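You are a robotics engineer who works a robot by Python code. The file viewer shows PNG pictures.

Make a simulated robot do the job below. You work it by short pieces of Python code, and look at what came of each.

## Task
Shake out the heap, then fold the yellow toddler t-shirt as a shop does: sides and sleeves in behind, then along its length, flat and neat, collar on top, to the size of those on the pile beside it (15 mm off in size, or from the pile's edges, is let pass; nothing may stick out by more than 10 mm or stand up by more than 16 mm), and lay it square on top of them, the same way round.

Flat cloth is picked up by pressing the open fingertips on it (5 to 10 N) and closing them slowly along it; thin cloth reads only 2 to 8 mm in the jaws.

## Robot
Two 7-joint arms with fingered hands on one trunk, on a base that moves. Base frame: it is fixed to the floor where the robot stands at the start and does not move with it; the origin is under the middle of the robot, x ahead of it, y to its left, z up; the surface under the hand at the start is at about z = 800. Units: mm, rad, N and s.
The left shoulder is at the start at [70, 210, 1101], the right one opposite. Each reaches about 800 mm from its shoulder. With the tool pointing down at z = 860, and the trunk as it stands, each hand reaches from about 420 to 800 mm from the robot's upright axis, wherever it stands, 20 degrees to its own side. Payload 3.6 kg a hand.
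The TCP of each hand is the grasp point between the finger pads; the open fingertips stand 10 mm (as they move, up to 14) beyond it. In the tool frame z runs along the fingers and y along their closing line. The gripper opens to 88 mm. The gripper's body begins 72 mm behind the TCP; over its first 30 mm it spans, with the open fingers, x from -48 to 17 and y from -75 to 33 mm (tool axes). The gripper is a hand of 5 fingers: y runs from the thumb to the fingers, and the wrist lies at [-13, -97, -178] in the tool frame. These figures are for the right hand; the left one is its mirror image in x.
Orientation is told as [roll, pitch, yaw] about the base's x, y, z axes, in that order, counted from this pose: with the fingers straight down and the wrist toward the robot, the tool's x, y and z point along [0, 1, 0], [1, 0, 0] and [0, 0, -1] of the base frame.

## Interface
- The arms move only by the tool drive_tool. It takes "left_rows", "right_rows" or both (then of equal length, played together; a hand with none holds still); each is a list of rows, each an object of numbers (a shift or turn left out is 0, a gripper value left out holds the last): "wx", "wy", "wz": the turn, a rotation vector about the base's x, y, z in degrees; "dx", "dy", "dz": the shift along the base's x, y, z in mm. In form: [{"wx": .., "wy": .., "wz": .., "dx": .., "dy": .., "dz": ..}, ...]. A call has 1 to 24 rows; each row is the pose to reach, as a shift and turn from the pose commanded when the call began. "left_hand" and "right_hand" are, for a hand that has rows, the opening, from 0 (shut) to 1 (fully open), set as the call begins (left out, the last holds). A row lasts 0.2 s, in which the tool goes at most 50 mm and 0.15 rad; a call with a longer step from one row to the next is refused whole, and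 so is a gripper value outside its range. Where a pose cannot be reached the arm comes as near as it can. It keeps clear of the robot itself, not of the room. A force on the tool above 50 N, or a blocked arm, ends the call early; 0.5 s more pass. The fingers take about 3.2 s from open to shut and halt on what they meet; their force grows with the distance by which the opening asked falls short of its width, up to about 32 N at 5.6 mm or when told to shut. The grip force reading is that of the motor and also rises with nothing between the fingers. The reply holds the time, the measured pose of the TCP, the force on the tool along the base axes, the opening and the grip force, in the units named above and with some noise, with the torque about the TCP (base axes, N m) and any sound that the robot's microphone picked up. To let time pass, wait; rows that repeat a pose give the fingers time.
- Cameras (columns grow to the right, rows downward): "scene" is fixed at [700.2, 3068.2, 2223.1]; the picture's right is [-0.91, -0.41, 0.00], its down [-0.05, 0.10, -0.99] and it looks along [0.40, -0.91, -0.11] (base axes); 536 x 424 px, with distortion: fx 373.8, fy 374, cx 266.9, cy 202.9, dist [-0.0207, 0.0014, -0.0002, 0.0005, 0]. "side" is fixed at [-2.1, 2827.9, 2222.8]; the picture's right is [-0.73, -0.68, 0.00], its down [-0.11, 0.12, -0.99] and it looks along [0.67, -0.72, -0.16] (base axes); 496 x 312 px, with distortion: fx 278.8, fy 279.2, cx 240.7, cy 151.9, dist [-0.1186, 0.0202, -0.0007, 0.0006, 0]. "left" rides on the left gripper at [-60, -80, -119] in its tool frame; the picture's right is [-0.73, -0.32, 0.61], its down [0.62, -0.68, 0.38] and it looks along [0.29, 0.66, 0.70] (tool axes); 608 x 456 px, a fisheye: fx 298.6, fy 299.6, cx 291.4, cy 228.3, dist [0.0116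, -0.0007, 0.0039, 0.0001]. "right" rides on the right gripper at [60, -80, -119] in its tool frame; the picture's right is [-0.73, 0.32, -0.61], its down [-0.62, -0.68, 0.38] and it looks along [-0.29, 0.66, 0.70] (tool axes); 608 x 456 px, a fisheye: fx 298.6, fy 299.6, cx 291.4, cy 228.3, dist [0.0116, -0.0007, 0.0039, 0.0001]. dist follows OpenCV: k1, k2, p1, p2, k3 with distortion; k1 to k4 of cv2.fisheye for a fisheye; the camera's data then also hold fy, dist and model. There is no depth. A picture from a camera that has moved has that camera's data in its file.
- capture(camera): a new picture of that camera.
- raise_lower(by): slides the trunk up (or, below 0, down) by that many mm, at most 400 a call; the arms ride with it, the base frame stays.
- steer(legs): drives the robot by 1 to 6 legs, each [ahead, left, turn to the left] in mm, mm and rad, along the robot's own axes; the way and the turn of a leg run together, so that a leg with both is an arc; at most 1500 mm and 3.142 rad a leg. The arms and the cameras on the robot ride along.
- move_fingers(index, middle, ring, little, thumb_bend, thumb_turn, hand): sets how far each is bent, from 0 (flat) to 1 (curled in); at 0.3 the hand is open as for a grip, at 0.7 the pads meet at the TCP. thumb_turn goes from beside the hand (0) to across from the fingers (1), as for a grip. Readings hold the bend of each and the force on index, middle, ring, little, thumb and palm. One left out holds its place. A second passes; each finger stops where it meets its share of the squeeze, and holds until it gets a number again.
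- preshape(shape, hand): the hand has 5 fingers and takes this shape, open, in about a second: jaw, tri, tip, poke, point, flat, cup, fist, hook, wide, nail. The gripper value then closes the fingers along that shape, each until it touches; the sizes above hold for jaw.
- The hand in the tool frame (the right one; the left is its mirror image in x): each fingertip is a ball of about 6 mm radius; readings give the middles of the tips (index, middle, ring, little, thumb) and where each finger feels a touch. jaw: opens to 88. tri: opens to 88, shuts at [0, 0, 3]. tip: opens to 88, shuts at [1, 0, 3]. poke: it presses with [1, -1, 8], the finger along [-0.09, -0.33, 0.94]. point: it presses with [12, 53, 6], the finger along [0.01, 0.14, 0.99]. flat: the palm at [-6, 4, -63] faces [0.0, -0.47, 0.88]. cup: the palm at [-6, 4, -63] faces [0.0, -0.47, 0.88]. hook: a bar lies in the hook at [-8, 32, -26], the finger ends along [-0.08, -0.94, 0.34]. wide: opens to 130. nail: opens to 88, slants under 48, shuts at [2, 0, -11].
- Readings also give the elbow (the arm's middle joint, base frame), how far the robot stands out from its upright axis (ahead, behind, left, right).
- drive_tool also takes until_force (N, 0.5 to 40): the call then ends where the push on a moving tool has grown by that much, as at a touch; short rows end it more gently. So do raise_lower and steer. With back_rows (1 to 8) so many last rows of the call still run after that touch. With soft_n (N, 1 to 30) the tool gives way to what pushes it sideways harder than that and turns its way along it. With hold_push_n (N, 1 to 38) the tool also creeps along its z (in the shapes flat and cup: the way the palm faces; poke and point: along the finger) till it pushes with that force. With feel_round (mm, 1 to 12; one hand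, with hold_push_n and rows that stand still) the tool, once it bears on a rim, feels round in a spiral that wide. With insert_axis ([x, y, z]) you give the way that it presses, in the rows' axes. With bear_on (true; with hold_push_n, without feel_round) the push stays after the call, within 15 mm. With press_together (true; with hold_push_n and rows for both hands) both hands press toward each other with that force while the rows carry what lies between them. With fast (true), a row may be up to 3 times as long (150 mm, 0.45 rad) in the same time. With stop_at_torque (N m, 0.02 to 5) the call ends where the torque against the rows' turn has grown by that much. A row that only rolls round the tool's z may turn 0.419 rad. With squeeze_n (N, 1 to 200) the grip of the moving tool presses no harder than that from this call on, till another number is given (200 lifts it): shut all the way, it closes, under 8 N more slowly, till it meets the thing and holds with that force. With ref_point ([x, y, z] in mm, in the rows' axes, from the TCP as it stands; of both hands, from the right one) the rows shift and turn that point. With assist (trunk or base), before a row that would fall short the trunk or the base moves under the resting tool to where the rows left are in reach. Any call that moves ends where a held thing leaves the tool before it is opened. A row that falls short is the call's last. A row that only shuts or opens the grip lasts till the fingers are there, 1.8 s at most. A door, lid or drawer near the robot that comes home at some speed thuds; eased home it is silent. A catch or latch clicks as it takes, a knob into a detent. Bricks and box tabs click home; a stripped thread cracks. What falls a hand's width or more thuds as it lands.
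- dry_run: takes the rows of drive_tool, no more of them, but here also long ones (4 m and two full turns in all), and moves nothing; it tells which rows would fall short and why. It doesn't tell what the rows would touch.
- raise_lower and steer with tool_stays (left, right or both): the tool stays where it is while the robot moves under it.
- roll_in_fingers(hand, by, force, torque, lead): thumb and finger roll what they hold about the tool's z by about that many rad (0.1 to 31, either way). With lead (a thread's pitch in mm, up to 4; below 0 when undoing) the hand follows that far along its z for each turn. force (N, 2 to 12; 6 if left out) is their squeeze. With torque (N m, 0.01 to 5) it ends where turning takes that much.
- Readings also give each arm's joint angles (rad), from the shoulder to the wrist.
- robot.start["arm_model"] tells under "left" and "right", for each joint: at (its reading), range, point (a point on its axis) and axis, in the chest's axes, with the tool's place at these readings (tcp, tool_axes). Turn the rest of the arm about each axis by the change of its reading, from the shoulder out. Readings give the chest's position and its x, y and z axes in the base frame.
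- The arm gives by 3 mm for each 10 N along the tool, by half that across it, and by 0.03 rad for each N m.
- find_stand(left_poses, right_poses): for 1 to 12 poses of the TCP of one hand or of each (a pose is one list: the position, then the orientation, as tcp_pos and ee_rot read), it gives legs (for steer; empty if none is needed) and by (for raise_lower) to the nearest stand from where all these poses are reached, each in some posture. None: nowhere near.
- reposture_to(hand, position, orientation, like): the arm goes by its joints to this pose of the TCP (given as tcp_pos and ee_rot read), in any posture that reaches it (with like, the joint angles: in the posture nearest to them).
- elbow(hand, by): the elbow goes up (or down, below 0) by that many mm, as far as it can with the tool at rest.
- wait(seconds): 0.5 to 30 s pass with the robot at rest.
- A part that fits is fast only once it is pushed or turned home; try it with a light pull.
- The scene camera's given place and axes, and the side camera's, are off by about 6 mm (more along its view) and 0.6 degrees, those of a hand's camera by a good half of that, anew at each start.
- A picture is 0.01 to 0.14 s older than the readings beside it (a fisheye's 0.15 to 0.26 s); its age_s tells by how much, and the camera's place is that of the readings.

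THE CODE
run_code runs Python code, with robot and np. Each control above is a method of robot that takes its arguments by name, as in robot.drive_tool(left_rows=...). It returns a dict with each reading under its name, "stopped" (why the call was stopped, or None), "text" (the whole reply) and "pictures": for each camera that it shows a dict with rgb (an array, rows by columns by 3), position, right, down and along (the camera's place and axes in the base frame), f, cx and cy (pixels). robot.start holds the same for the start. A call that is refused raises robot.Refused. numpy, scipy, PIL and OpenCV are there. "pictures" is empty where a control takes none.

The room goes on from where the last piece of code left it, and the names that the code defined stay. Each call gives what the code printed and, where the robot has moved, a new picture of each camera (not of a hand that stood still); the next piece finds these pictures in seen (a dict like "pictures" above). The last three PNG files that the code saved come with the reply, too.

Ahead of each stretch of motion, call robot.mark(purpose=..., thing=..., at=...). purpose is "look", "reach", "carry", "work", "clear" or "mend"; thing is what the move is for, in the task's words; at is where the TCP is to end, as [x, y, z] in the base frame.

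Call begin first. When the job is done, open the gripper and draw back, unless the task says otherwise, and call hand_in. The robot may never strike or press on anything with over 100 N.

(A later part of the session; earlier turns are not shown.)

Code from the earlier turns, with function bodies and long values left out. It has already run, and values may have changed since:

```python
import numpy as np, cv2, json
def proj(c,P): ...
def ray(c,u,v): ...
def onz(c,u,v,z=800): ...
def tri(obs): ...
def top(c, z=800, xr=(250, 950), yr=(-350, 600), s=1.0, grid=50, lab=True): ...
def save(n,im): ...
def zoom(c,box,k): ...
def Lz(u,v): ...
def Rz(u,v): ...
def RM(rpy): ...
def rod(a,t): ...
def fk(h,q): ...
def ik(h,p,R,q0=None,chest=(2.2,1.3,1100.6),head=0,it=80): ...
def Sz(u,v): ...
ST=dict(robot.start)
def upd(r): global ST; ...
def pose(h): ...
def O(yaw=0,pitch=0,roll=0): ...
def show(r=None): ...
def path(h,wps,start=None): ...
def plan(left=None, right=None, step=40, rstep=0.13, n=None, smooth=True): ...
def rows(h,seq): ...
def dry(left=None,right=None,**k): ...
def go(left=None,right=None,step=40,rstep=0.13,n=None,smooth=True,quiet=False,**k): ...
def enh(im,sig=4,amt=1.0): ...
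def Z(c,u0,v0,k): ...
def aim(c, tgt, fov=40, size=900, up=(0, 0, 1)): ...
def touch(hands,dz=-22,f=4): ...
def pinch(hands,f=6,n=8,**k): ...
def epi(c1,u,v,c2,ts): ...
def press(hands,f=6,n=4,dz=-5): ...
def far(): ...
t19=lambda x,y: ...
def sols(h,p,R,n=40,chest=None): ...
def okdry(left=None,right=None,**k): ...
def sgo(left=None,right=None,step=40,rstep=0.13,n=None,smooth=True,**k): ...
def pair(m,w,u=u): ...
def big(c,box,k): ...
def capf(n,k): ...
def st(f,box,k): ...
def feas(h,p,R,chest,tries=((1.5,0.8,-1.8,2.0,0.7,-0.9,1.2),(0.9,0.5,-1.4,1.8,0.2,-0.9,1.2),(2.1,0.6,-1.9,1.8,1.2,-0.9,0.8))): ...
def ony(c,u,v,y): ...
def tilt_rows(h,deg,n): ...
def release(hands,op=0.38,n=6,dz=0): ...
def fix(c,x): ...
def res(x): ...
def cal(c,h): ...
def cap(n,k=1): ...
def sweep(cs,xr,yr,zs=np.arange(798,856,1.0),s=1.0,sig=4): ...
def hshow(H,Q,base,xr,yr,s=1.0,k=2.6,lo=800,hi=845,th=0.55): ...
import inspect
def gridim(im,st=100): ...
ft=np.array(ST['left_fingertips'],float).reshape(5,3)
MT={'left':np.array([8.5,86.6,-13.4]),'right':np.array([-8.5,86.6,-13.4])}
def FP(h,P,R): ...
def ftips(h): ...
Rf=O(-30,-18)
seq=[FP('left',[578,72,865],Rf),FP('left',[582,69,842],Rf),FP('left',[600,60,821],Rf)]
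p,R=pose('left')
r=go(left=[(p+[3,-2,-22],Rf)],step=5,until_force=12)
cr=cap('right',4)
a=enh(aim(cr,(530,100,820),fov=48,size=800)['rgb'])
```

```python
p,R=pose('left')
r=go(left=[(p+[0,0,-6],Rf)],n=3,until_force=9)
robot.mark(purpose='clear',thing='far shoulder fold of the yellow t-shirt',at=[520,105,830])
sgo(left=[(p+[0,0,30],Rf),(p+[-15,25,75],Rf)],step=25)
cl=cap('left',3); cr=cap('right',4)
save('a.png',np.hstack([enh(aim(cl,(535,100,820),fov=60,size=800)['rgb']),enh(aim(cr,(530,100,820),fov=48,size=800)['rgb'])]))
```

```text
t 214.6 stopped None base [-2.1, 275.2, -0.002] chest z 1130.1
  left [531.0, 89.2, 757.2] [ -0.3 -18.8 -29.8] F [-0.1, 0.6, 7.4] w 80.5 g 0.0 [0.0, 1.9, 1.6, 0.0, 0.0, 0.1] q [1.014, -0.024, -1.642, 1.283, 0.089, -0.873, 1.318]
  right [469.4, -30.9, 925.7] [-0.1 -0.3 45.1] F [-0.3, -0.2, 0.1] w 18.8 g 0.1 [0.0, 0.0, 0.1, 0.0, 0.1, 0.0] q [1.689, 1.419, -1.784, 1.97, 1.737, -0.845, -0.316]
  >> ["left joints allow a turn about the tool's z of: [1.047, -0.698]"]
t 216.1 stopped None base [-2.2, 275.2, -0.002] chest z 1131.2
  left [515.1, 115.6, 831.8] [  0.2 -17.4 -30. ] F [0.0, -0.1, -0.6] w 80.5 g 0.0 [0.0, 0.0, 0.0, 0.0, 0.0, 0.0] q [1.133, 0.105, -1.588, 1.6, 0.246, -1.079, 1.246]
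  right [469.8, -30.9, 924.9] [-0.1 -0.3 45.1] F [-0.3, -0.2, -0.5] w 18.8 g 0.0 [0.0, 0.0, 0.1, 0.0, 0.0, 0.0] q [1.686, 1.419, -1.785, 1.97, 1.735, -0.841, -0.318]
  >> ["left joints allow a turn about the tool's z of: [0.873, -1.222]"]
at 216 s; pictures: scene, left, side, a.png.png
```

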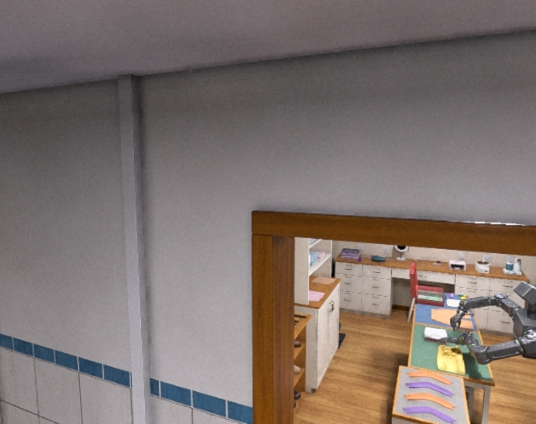

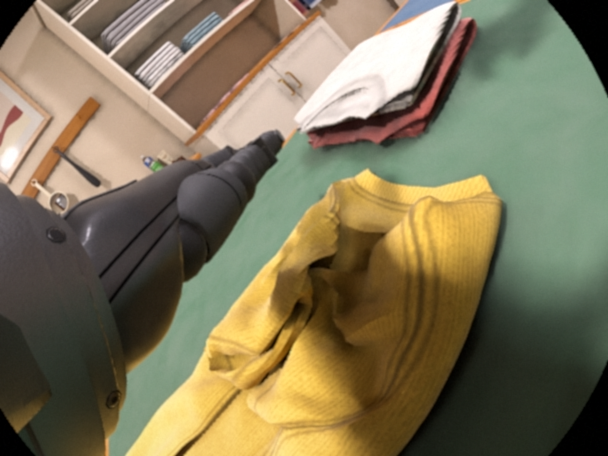

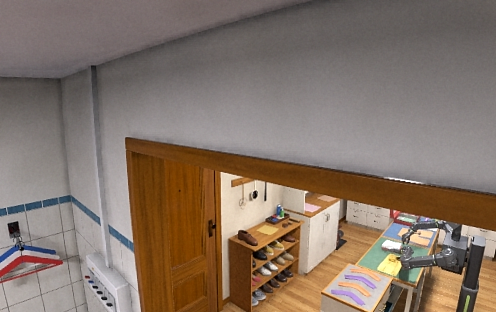

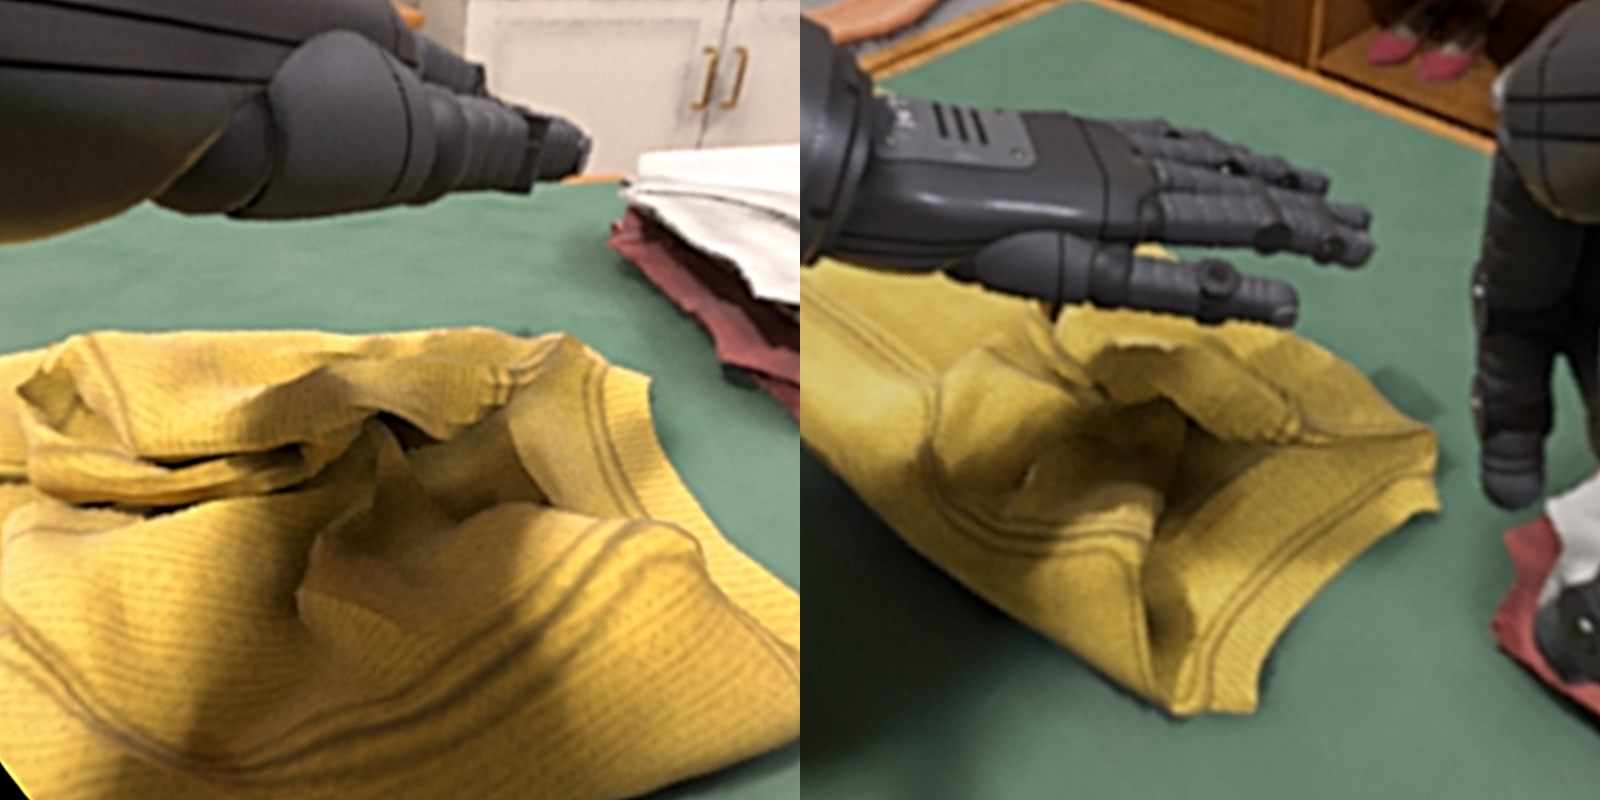

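```python
va=aim(cl,(535,100,820),fov=60,size=800); vb=aim(cr,(530,100,820),fov=48,size=800)
print('far shoulder pt',tri([(va,510,382),(vb,497,437)]))
print('far corner',tri([(va,567,338),(vb,635,432)]))
print('far collar tip',tri([(va,650,379),(vb,640,511)]))
print('near shoulder pt',tri([(va,645,521),(vb,345,535)]))
print('near up corner',tri([(va,378,420),(vb,377,402)]))
xr=(410,630);yr=(10,230)
save('a.png',np.hstack([top(cl,z=815,xr=xr,yr=yr,s=3.2),top(cr,z=815,xr=xr,yr=yr,s=3.2)]))
```

```text
far shoulder pt (array([543.4,  67.1, 815.8]), [array([2.7, 4.3]), array([ 0.2, -4.1])])
far corner (array([584.4,  35.1, 806. ]), [array([0.4, 0.6]), array([ 0. , -0.7])])
far collar tip (array([558. ,  16.5, 803.2]), [array([2.1, 3.3]), array([ 0.4, -3.5])])
near shoulder pt (array([468.7,  66.8, 835.1]), [array([0.8, 1.4]), array([ 0.3, -0.9])])
near up corner (array([525. , 106.3, 820.2]), [array([2.5, 3.9]), array([ 0. , -3.3])])
at 216 s; pictures: a.png.png
```

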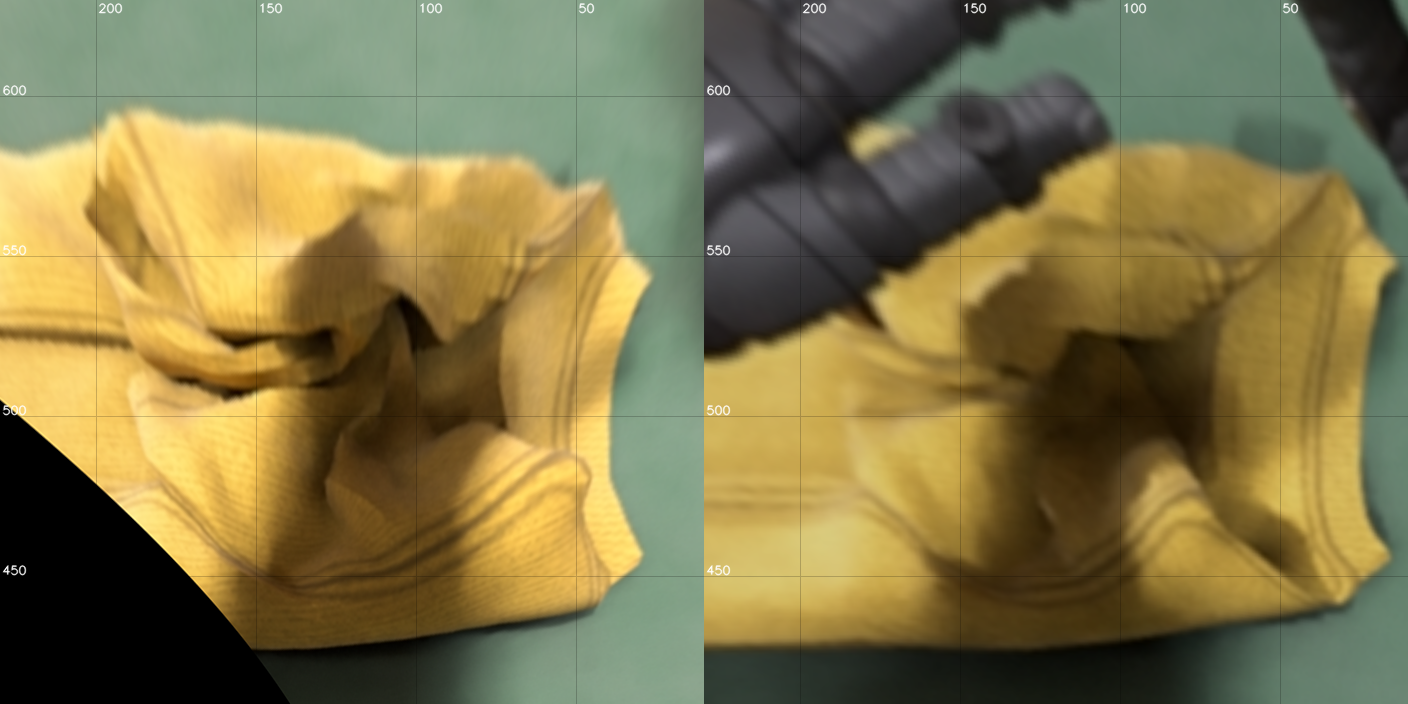

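```python
Rr=O(85,-23); Rl=O(-72,-16)
L1=FP('left',[562,72,865],Rl)
R1=FP('right',[460,90,862],Rr)
for h,s in [('left',L1),('left',FP('left',[582,68,812],Rl)),('right',R1),('right',FP('right',[448,90,808],Rr))]:
    print(h,s[0].round(0),okdry(**{h:[s]}))
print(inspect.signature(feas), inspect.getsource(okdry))
```

```text
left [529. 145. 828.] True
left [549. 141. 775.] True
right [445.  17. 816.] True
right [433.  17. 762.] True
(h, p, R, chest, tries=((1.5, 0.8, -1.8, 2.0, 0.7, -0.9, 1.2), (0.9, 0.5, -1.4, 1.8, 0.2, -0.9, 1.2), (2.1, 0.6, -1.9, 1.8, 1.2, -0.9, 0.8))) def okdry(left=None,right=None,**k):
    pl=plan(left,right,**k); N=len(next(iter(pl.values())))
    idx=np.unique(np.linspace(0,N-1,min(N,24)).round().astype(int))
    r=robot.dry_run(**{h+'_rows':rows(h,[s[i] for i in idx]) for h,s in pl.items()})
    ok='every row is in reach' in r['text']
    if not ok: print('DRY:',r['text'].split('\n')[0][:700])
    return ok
at 216 s; pictures: scene, side
```

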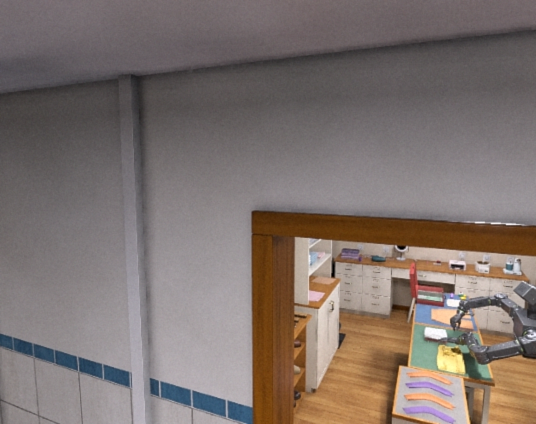

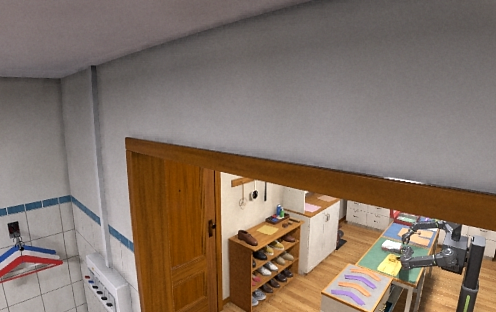

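```python
robot.mark(purpose='reach',thing='shoulder folds of the yellow t-shirt',at=[445,17,816])
sgo(left=[FP('left',[566,74,868],Rl)],right=[([448,0,885],O(80,-15))],step=30,quiet=True)
r=upd(robot.preshape(shape='flat',hand='right'))
sgo(right=[FP('right',[460,90,852],Rr)],step=25)
print(ftips('left'),ftips('right'))
cl=cap('left',3)
save('a.png',enh(aim(cl,(500,90,820),fov=60,size=900)['rgb']))
```

```text
t 220.7 stopped None base [-2.1, 275.2, -0.002] chest z 1130.4
  left [533.6, 146.5, 831.7] [ -0.4 -15.6 -72. ] F [-0.5, 0.1, 0.4] w 80.5 g 0.1 [0.0, 0.0, 0.0, 0.0, 0.0, 0.0] q [1.569, 0.173, -2.08, 1.384, 2.049, -0.162, -0.412]
  right [444.7, 17.1, 805.4] [  0.  -23.   84.8] F [-0.5, 1.5, 0.0] w 80.5 g 0.2 [0.0, 0.1, 0.1, 0.1, 0.0, 0.1] q [1.201, 1.206, -1.726, 1.555, 2.693, -0.932, -1.84]
  >> ["right joints allow a turn about the tool's z of: [0.873, -1.571]"]
[[546.  76. 874.]
 [567.  74. 866.]
 [582.  85. 873.]
 [594. 111. 877.]
 [513. 102. 883.]] [[441.  84. 855.]
 [461.  91. 854.]
 [477.  82. 855.]
 [495.  59. 857.]
 [412.  48. 860.]]
at 221 s; pictures: scene, right, left, side, a.png.png
```

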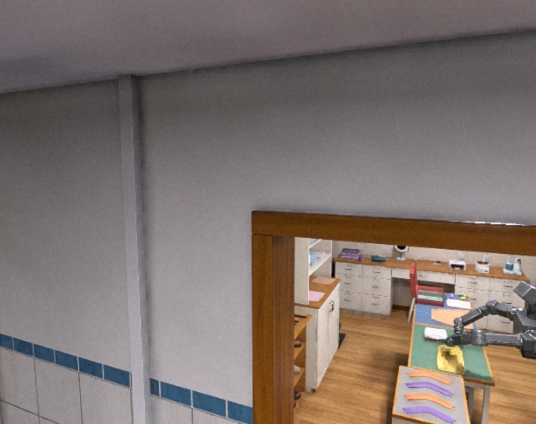

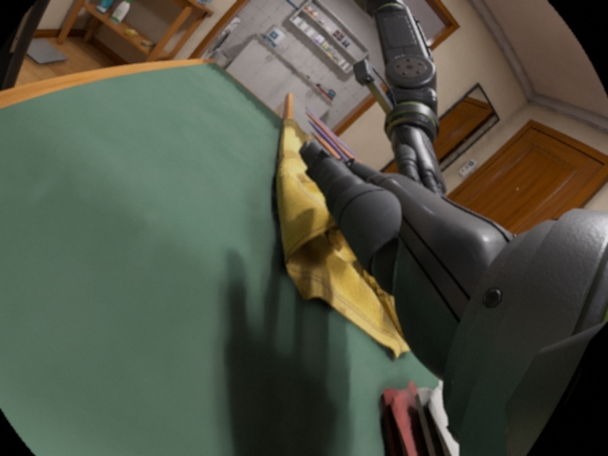

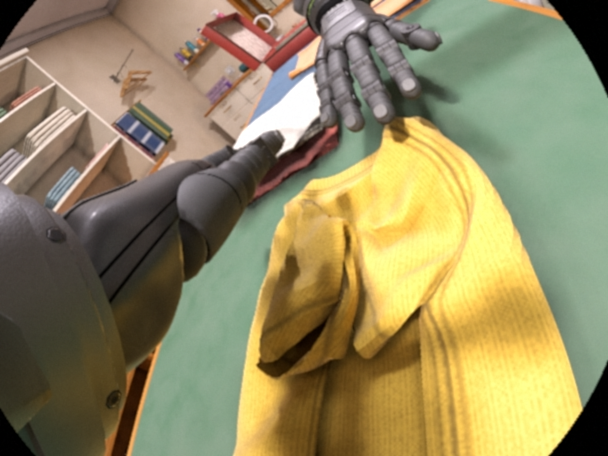

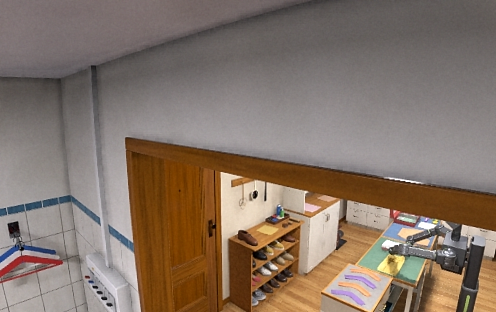

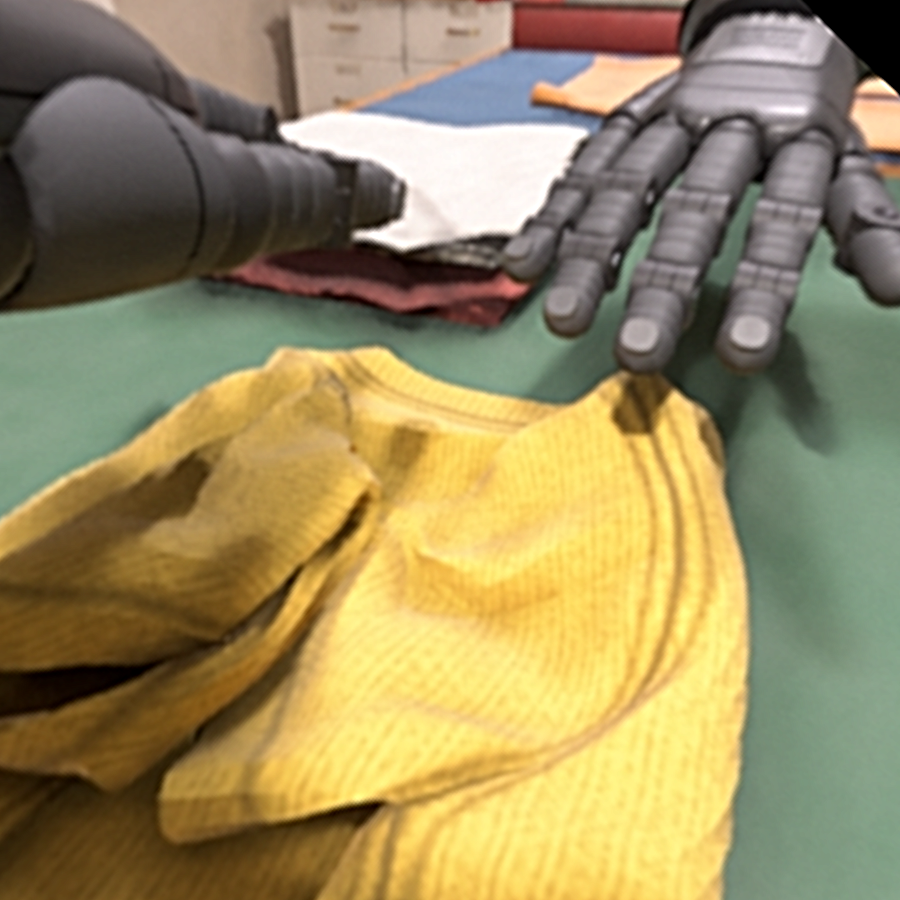

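```python
robot.mark(purpose='work',thing='near shoulder fold of the yellow t-shirt',at=[425,10,764])
sgo(right=[FP('right',[453,88,842],Rr),FP('right',[442,84,821],Rr)],step=8,quiet=True)
c1=cap('left',3)
p,R=pose('right')
go(right=[(p+[-2,0,-17],Rr)],step=5,until_force=7)
print(ftips('right'))
cl=cap('left',3)
save('a.png',np.hstack([enh(aim(c,(490,90,820),fov=60,size=800)['rgb']) for c in (c1,cl)]))
```

```text
t 223.7 stopped None base [-2.1, 275.2, -0.002] chest z 1130.2
  left [533.5, 146.5, 831.8] [ -0.4 -15.6 -71.9] F [0.2, 0.1, 0.2] w 80.5 g 0.1 [0.0, 0.0, 0.0, 0.0, 0.0, 0.0] q [1.569, 0.173, -2.08, 1.384, 2.049, -0.164, -0.414]
  right [425.2, 10.3, 758.9] [  0.1 -23.3  84.8] F [-0.3, 1.3, 2.5] w 80.5 g 0.0 [0.0, 0.0, 0.1, 0.1, 0.1, 0.0] q [0.916, 1.187, -1.508, 1.496, 2.644, -0.944, -1.918]
  >> ["right joints allow a turn about the tool's z of: [1.047, -1.745]"]
[[421.  77. 809.]
 [441.  85. 811.]
 [458.  75. 810.]
 [475.  51. 808.]
 [393.  41. 814.]]
at 224 s; pictures: scene, right, side, a.png.png
```

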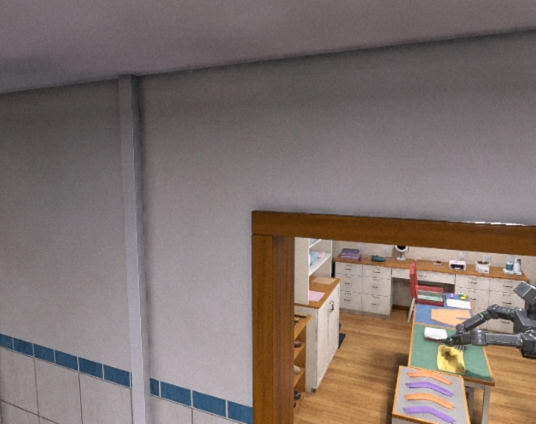

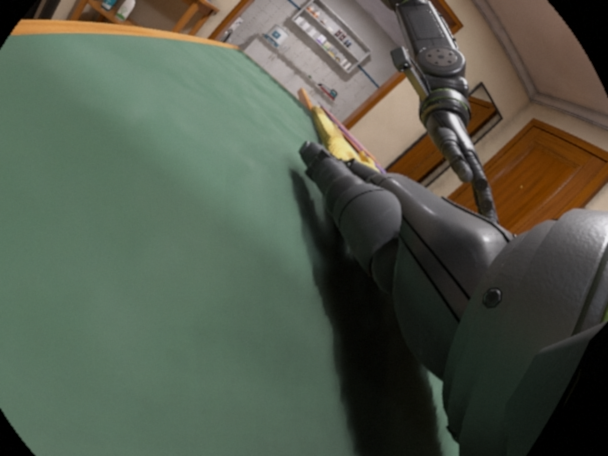

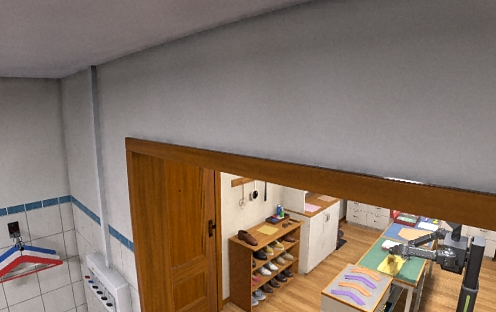

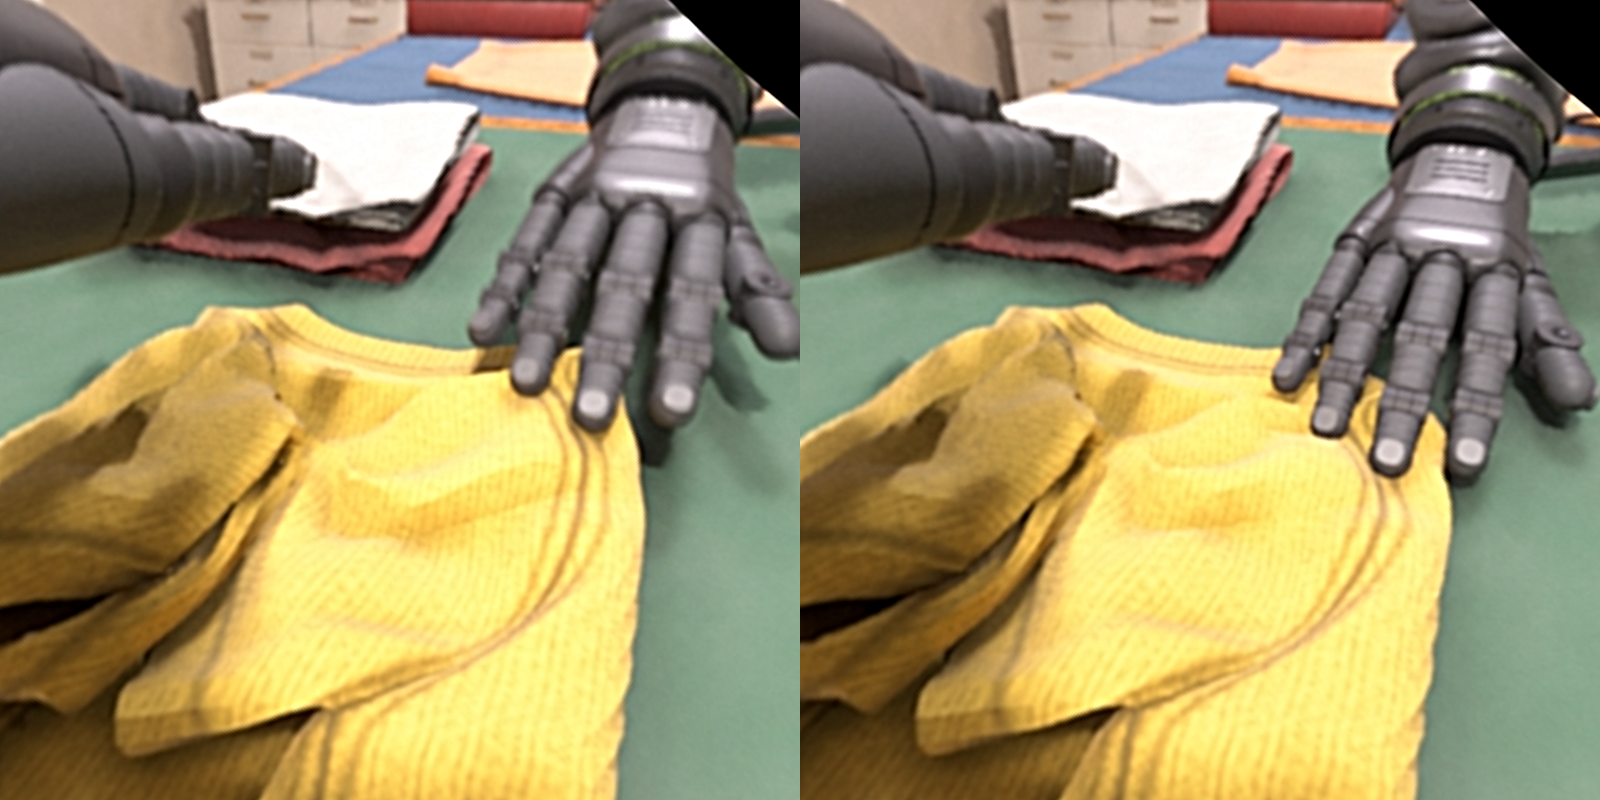

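```python
p,R=pose('right')
go(right=[(p+[0,0,-5],Rr)],n=2,until_force=6,quiet=True)
robot.mark(purpose='work',thing='far shoulder fold of the yellow t-shirt',at=[545,148,776])
sgo(left=[FP('left',[554,76,830],Rl)],step=20,quiet=True)
p,R=pose('left')
go(left=[(p+[0,0,-22],Rl)],step=6,until_force=3)
print(ftips('left'))
c1=cap('left',3)
save('a.png',enh(aim(c1,(545,100,815),fov=60,size=800)['rgb']))
```

```text
t 227.4 stopped None base [-2.2, 275.2, -0.002] chest z 1130.2
  left [521.1, 149.6, 771.3] [  0.2 -16.1 -72.1] F [-0.2, -0.1, 0.5] w 80.5 g 0.1 [0.1, 0.1, 0.1, 0.1, 0.1, 0.0] q [1.415, 0.164, -2.077, 1.319, 1.969, -0.101, -0.459]
  right [425.1, 10.9, 757.8] [ -0.4 -23.8  84.9] F [-0.5, 1.7, 10.6] w 0.0 g 0.1 [0.0, 0.1, 0.0, 0.1, 0.0, 0.1] q [0.904, 1.183, -1.499, 1.487, 2.655, -0.946, -1.936]
  >> ["left joints allow a turn about the tool's z of: [1.047, 0.0]"]
[[534.  78. 814.]
 [555.  76. 809.]
 [569.  88. 814.]
 [581. 114. 818.]
 [499. 106. 823.]]
at 227 s; pictures: scene, right, left, side, a.png.png
```

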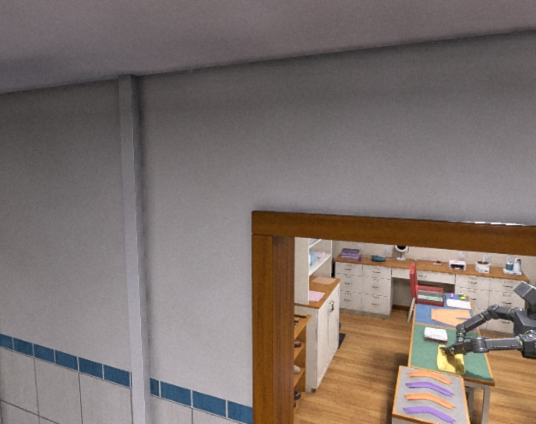

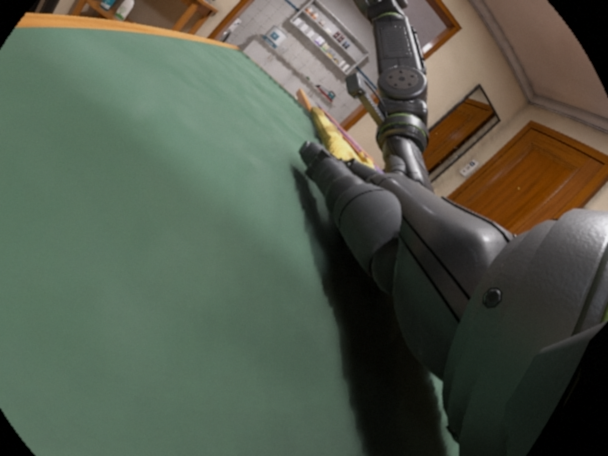

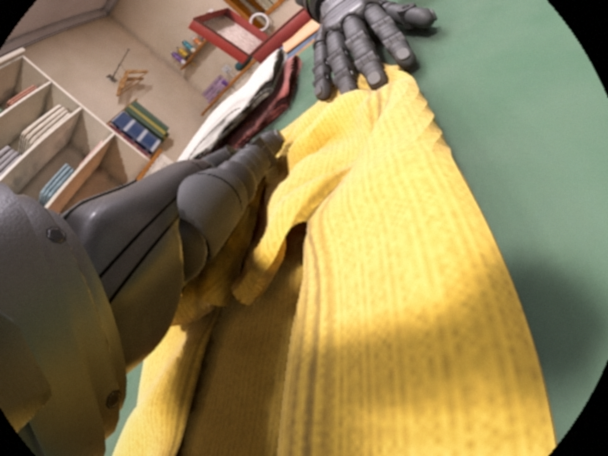

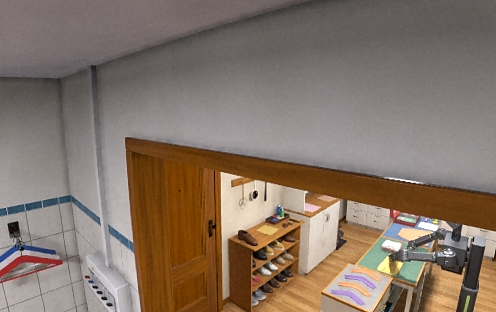

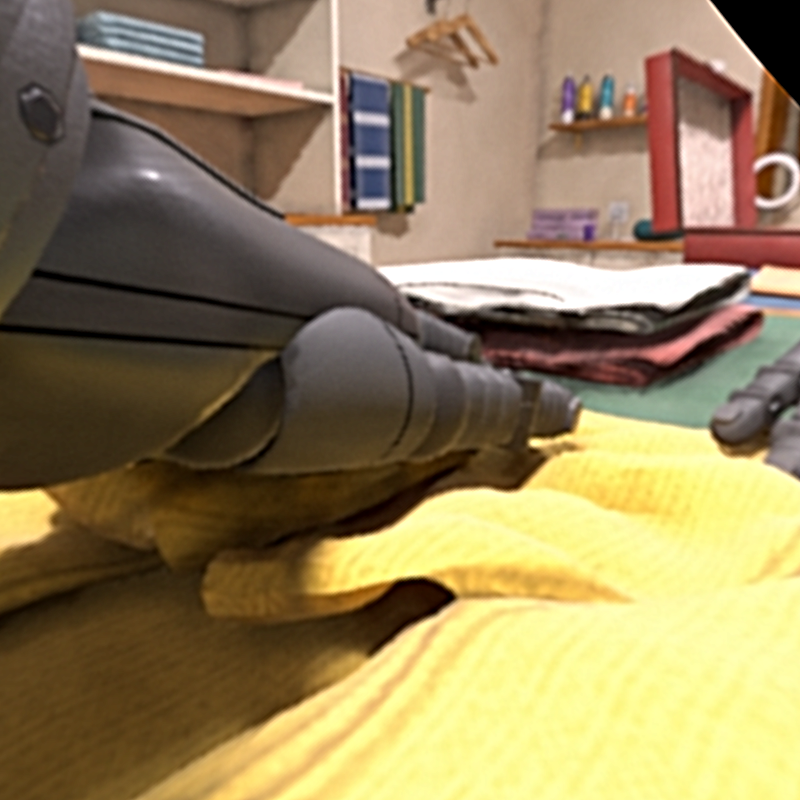

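```python
p,R=pose('left')
sgo(left=[(p+[0,0,-3],Rl)],n=1,quiet=True)
sgo(left=[(p+[22,-3,-3],Rl)],n=6)
print(ftips('left'))
sgo(left=[(p+[23,-3,15],Rl),(p+[22,15,70],Rl)],step=25)
cl=cap('left',3)
xr=(400,640);yr=(0,240)
save('a.png',np.hstack([enh(aim(cl,(530,100,815),fov=70,size=768)['rgb']),top(cl,z=810,xr=xr,yr=yr,s=3.2)]))
```

```text
t 231.0 stopped None base [-2.2, 275.2, -0.002] chest z 1130.2
  left [543.2, 145.7, 767.9] [ -0.3 -16.3 -72. ] F [-1.0, 0.5, 1.0] w 80.5 g 0.0 [0.0, 0.0, 0.1, 0.1, 0.0, 0.0] q [1.283, 0.161, -1.869, 1.173, 1.986, -0.265, -0.644]
  right [425.0, 10.9, 757.9] [ -0.3 -23.8  84.9] F [-0.6, 1.7, 11.1] w 0.0 g 0.1 [0.0, 0.0, 0.0, 0.0, 0.1, 0.1] q [0.904, 1.182, -1.499, 1.485, 2.655, -0.948, -1.936]
  >> ["left joints allow a turn about the tool's z of: [0.698, 0.0]"]
[[556.  75. 811.]
 [577.  72. 808.]
 [592.  85. 810.]
 [604. 110. 814.]
 [522. 102. 820.]]
t 232.4 stopped None base [-2.2, 275.2, -0.002] chest z 1129.6
  left [543.3, 164.4, 841.6] [  0.2 -15.6 -71.7] F [-0.3, -0.3, -0.3] w 80.5 g 0.2 [0.0, 0.0, 0.0, 0.0, 0.0, 0.1] q [1.553, 0.236, -2.018, 1.396, 1.998, -0.22, -0.419]
  right [425.1, 10.8, 757.8] [ -0.3 -23.8  84.9] F [-0.8, 1.7, 10.6] w 0.0 g 0.1 [0.0, 0.0, 0.0, 0.0, 0.0, 0.0] q [0.904, 1.185, -1.499, 1.487, 2.655, -0.948, -1.934]
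  >> ["left joints allow a turn about the tool's z of: [1.047, 0.0]"]
at 233 s; pictures: scene, left, side, a.png.png
```

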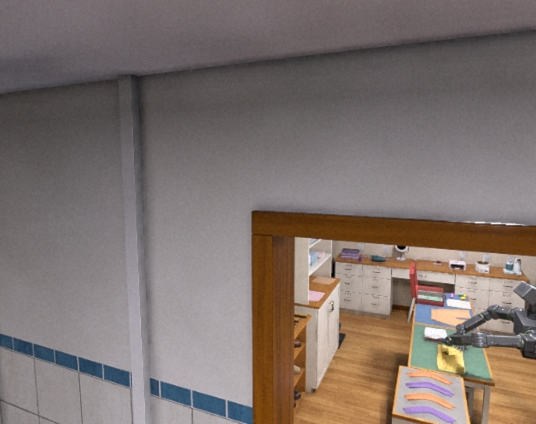

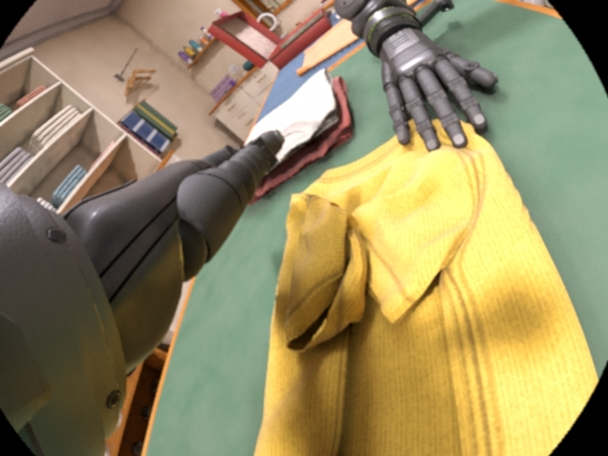

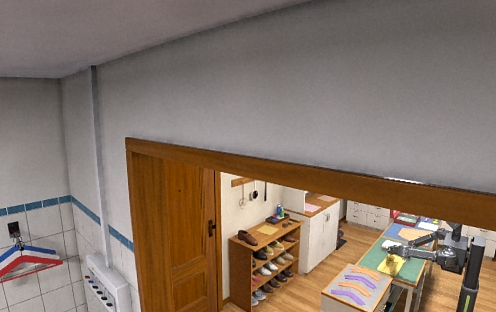

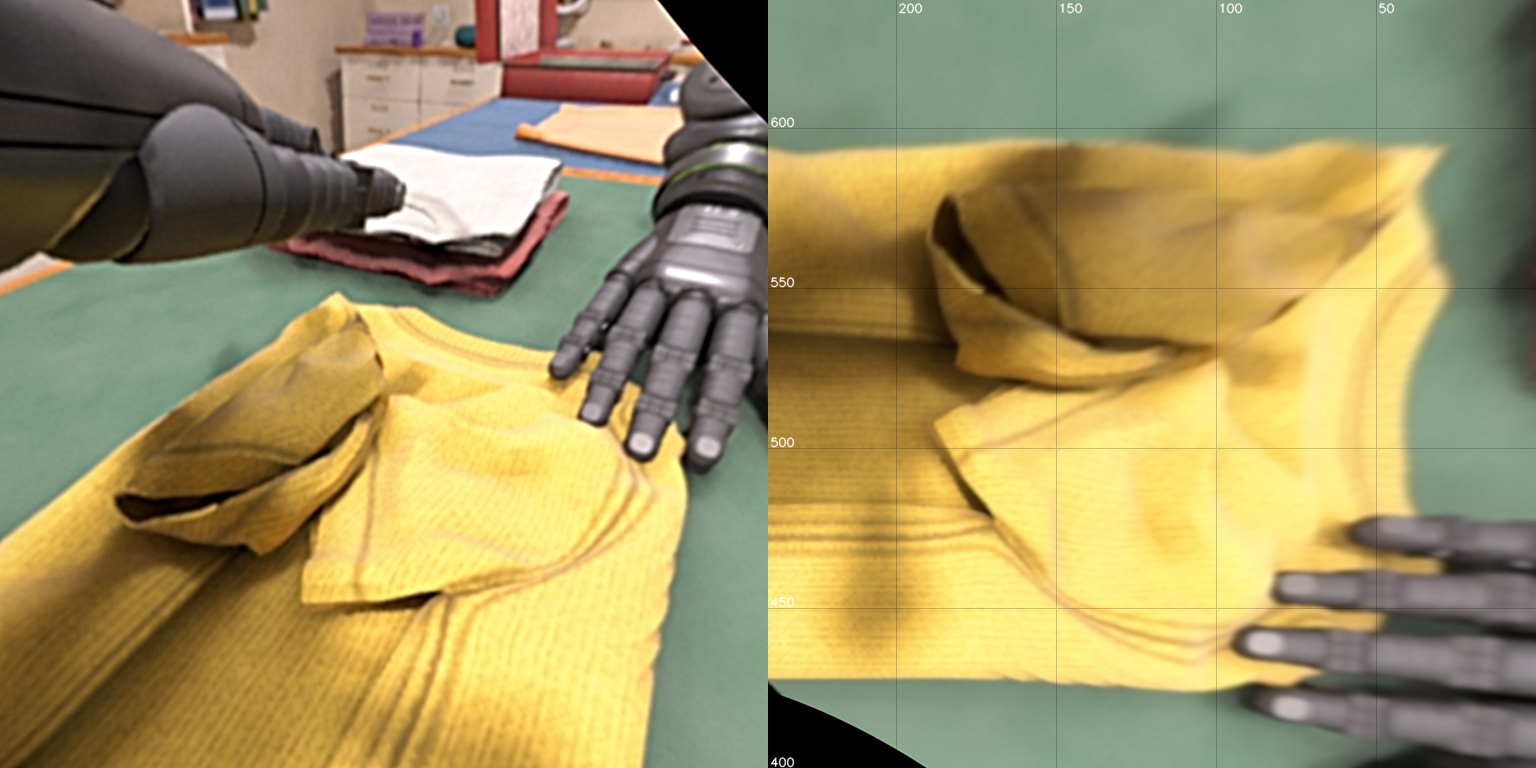

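```python
Rl2=O(-72,-24)
robot.mark(purpose='work',thing='far sleeve of the yellow t-shirt',at=[525,200,760])
seq=[FP('left',[566,125,850],Rl2),FP('left',[554,128,818],Rl2)]
print(okdry(left=seq+[FP('left',[552,128,803],Rl2)]))
sgo(left=seq,step=14,quiet=True)
p,R=pose('left')
go(left=[(p+[-2,0,-15],Rl2)],step=5,until_force=7)
print(ftips('left'))
```

```text
True
t 235.6 stopped None base [-2.1, 275.2, -0.002] chest z 1130.8
  left [521.2, 195.5, 756.9] [  0.  -24.5 -72. ] F [0.9, 0.1, 4.2] w 0.0 g 0.1 [0.1, 0.0, 0.0, 0.0, 0.1, 0.0] q [1.089, 0.394, -1.676, 1.368, 2.019, -0.22, -0.927]
  right [425.0, 11.1, 758.0] [ -0.3 -23.8  84.9] F [-0.6, 1.6, 10.6] w 0.0 g 0.1 [0.0, 0.0, 0.1, 0.0, 0.0, 0.0] q [0.902, 1.182, -1.499, 1.482, 2.656, -0.948, -1.937]
  >> ["left joints allow a turn about the tool's z of: [1.396, -0.698]"]
[[532. 130. 812.]
 [553. 127. 811.]
 [568. 140. 810.]
 [579. 167. 811.]
 [497. 159. 813.]]
at 236 s; pictures: scene, left, side
```

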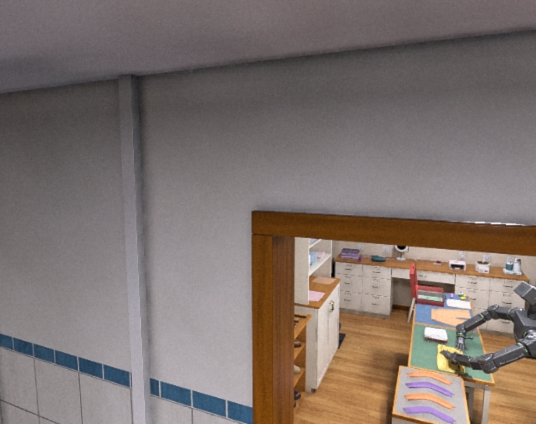

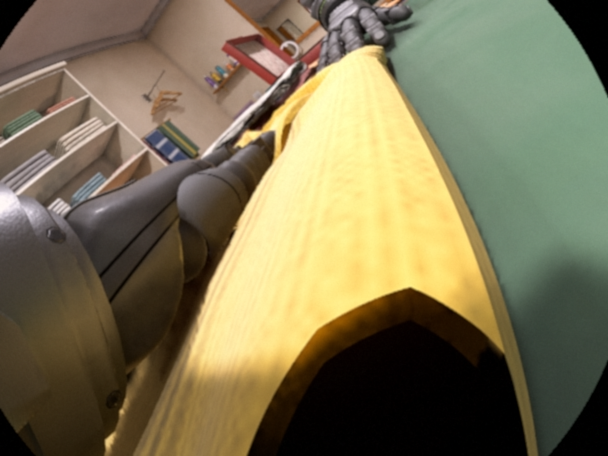

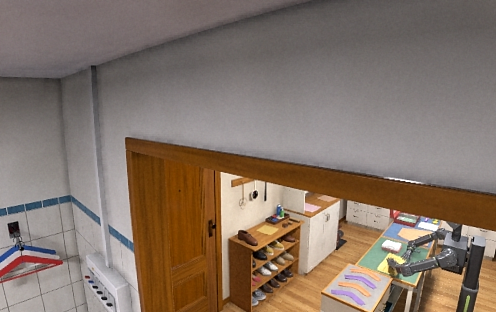

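```python
robot.mark(purpose='clear',thing='yellow t-shirt',at=[545,230,880])
pl_,Rl_=pose('left'); pr_,Rr_=pose('right')
sgo(left=[(pl_+[0,0,35],Rl_),([545,225,885],O(-72,-12))],right=[(pr_+[0,0,35],Rr_),([440,30,885],O(78,-10))],step=30)
cl=cap('left',4); cr=cap('right',4)
xr=(400,640);yr=(0,300)
save('a.png',np.hstack([top(cl,z=810,xr=xr,yr=yr,s=2.6),top(cr,z=810,xr=xr,yr=yr,s=2.6)]))
```

```text
t 237.6 stopped None base [-2.2, 275.2, -0.002] chest z 1131.0
  left [545.4, 225.0, 883.5] [ -0.2 -11.5 -72.2] F [-0.2, -0.2, -0.5] w 0.0 g 0.0 [0.0, 0.0, 0.0, 0.0, 0.0, 0.1] q [1.674, 0.396, -2.014, 1.525, 2.082, -0.36, -0.482]
  right [440.5, 28.8, 880.4] [ 0.2 -8.7 78. ] F [-0.6, 0.5, -0.1] w 0.0 g 0.1 [0.1, 0.0, 0.0, 0.1, 0.0, 0.0] q [1.297, 1.319, -1.534, 1.887, 2.143, -0.883, -1.107]
  >> ["left joints allow a turn about the tool's z of: [1.222, -0.349]", "right joints allow a turn about the tool's z of: [1.92, -1.571]"]
at 238 s; pictures: scene, right, left, side, a.png.png
```

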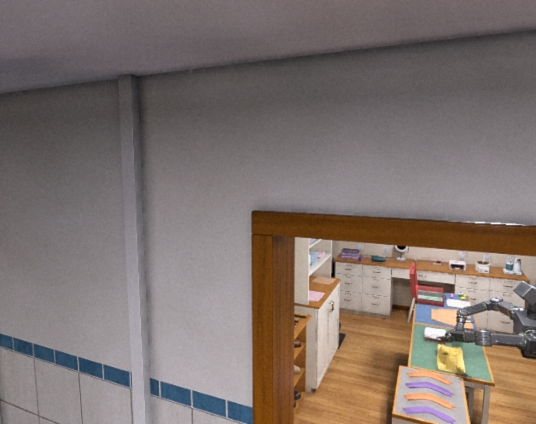

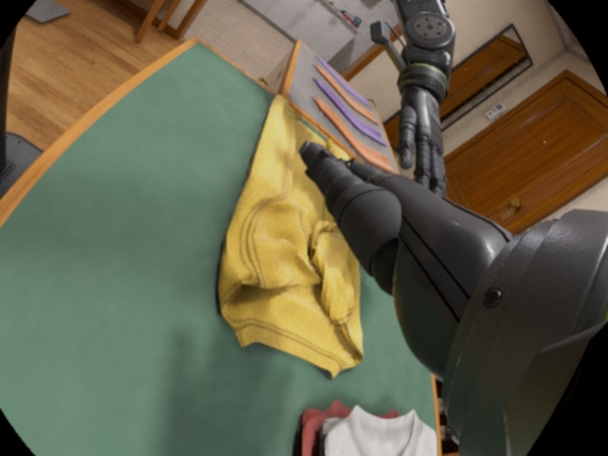

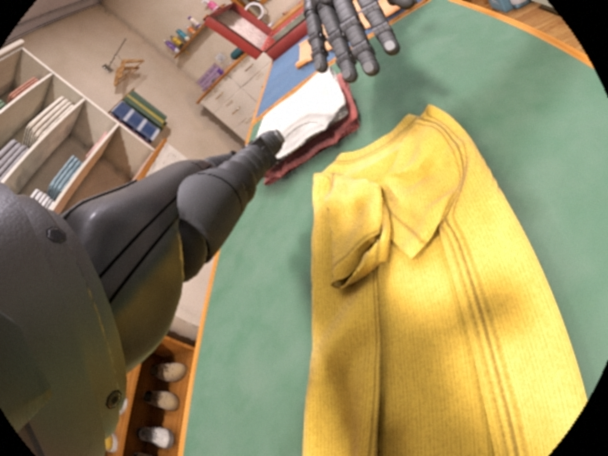

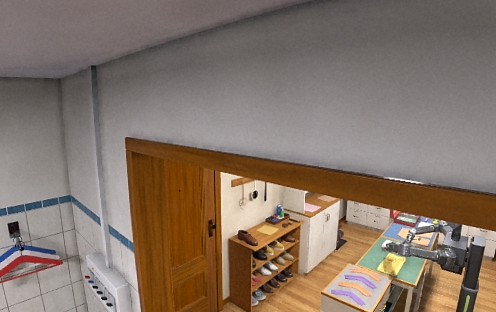

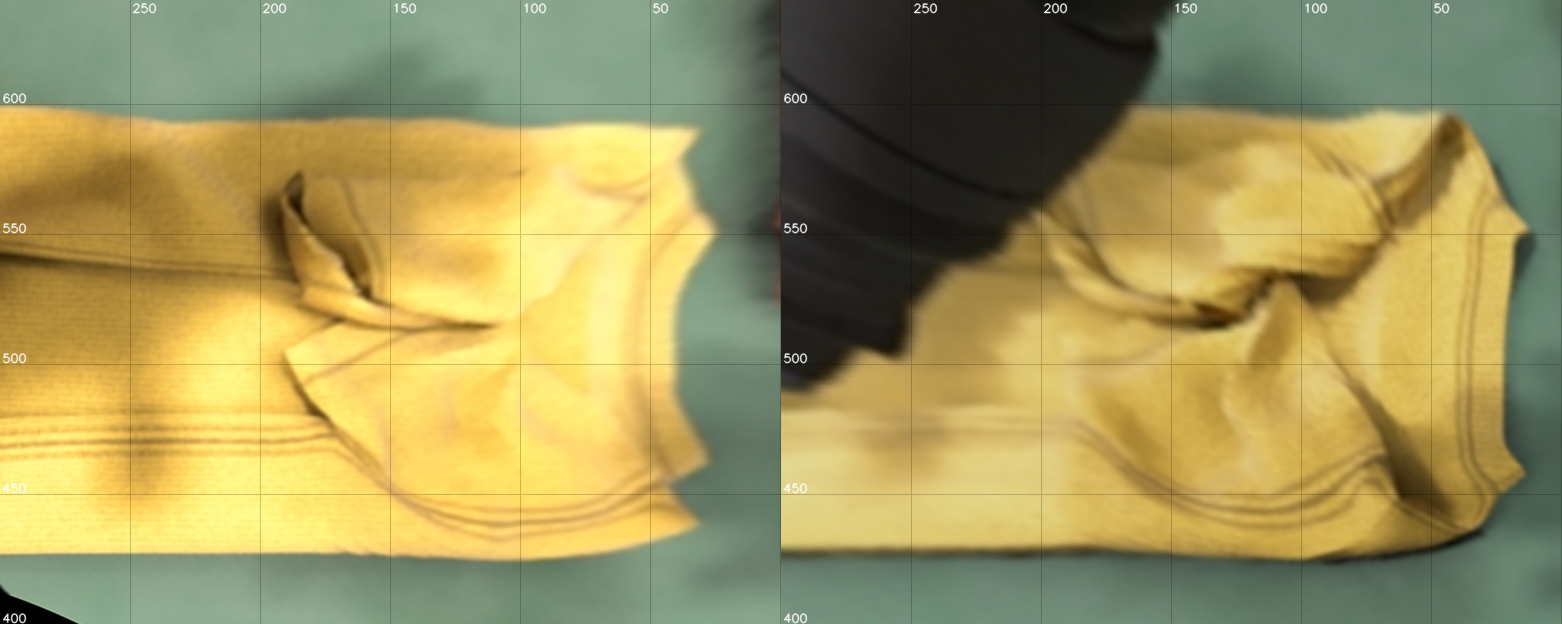

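```python
va=aim(cl,(515,80,812),fov=50,size=800); vb=aim(cr,(515,80,812),fov=62,size=800)
save('a.png',np.hstack([gridim(va['rgb']),gridim(vb['rgb'])]))
T={'left':((1.5,0.2,-1.8,1.5,1.0,-0.8,0.7),(1.6,0.3,-2.0,1.5,2.0,-0.3,-0.45),(1.5,0.8,-1.8,2.0,0.7,-0.9,1.2)),
   'right':((1.3,1.3,-1.5,1.9,2.1,-0.9,-1.1),(1.5,0.2,-1.8,1.5,1.0,-0.8,0.7),(1.6,0.3,-2.0,1.5,2.0,-0.3,-0.45))}
def line(h,x,z,R,ch,rel=range(-260,261,40)):
    return ''.join('#' if feas(h,[x,y,z],R,(2,0,ch),tries=T[h]) else '.' for y in rel)
print('rel y',list(range(-260,261,40)))
for ch in (1130,):
  for h,x,sg in [('right',452,1),('left',575,-1),('right',552,1),('left',677,-1)]:
    for yaw in (90,70,50):
        print(ch,h,x,yaw,'z815',line(h,x,815,O(sg*yaw,0),ch),'z930',line(h,x,930,O(sg*yaw,0),ch),'z1030',line(h,x,1030,O(sg*yaw,0),ch))
```

```text
rel y [-260, -220, -180, -140, -100, -60, -20, 20, 60, 100, 140, 180, 220, 260]
1130 right 452 90 z815 ############## z930 ############## z1030 ##############
1130 right 452 70 z815 ############## z930 ############## z1030 ##############
1130 right 452 50 z815 ############## z930 ############## z1030 ##############
1130 left 575 90 z815 ...########### z930 ..############ z1030 ..############
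1130 left 575 70 z815 ..############ z930 .############# z1030 .#############
1130 left 575 50 z815 .############# z930 .############# z1030 .#############
1130 right 552 90 z815 ############.. z930 ############.. z1030 ############..
1130 right 552 70 z815 #############. z930 #############. z1030 #############.
1130 right 552 50 z815 #############. z930 #############. z1030 #############.
1130 left 677 90 z815 .............. z930 .............. z1030 ..............
1130 left 677 70 z815 .........#.... z930 ......#######. z1030 .......#####..
1130 left 677 50 z815 .....######### z930 ....########## z1030 .....#########
at 238 s; pictures: a.png.png
```

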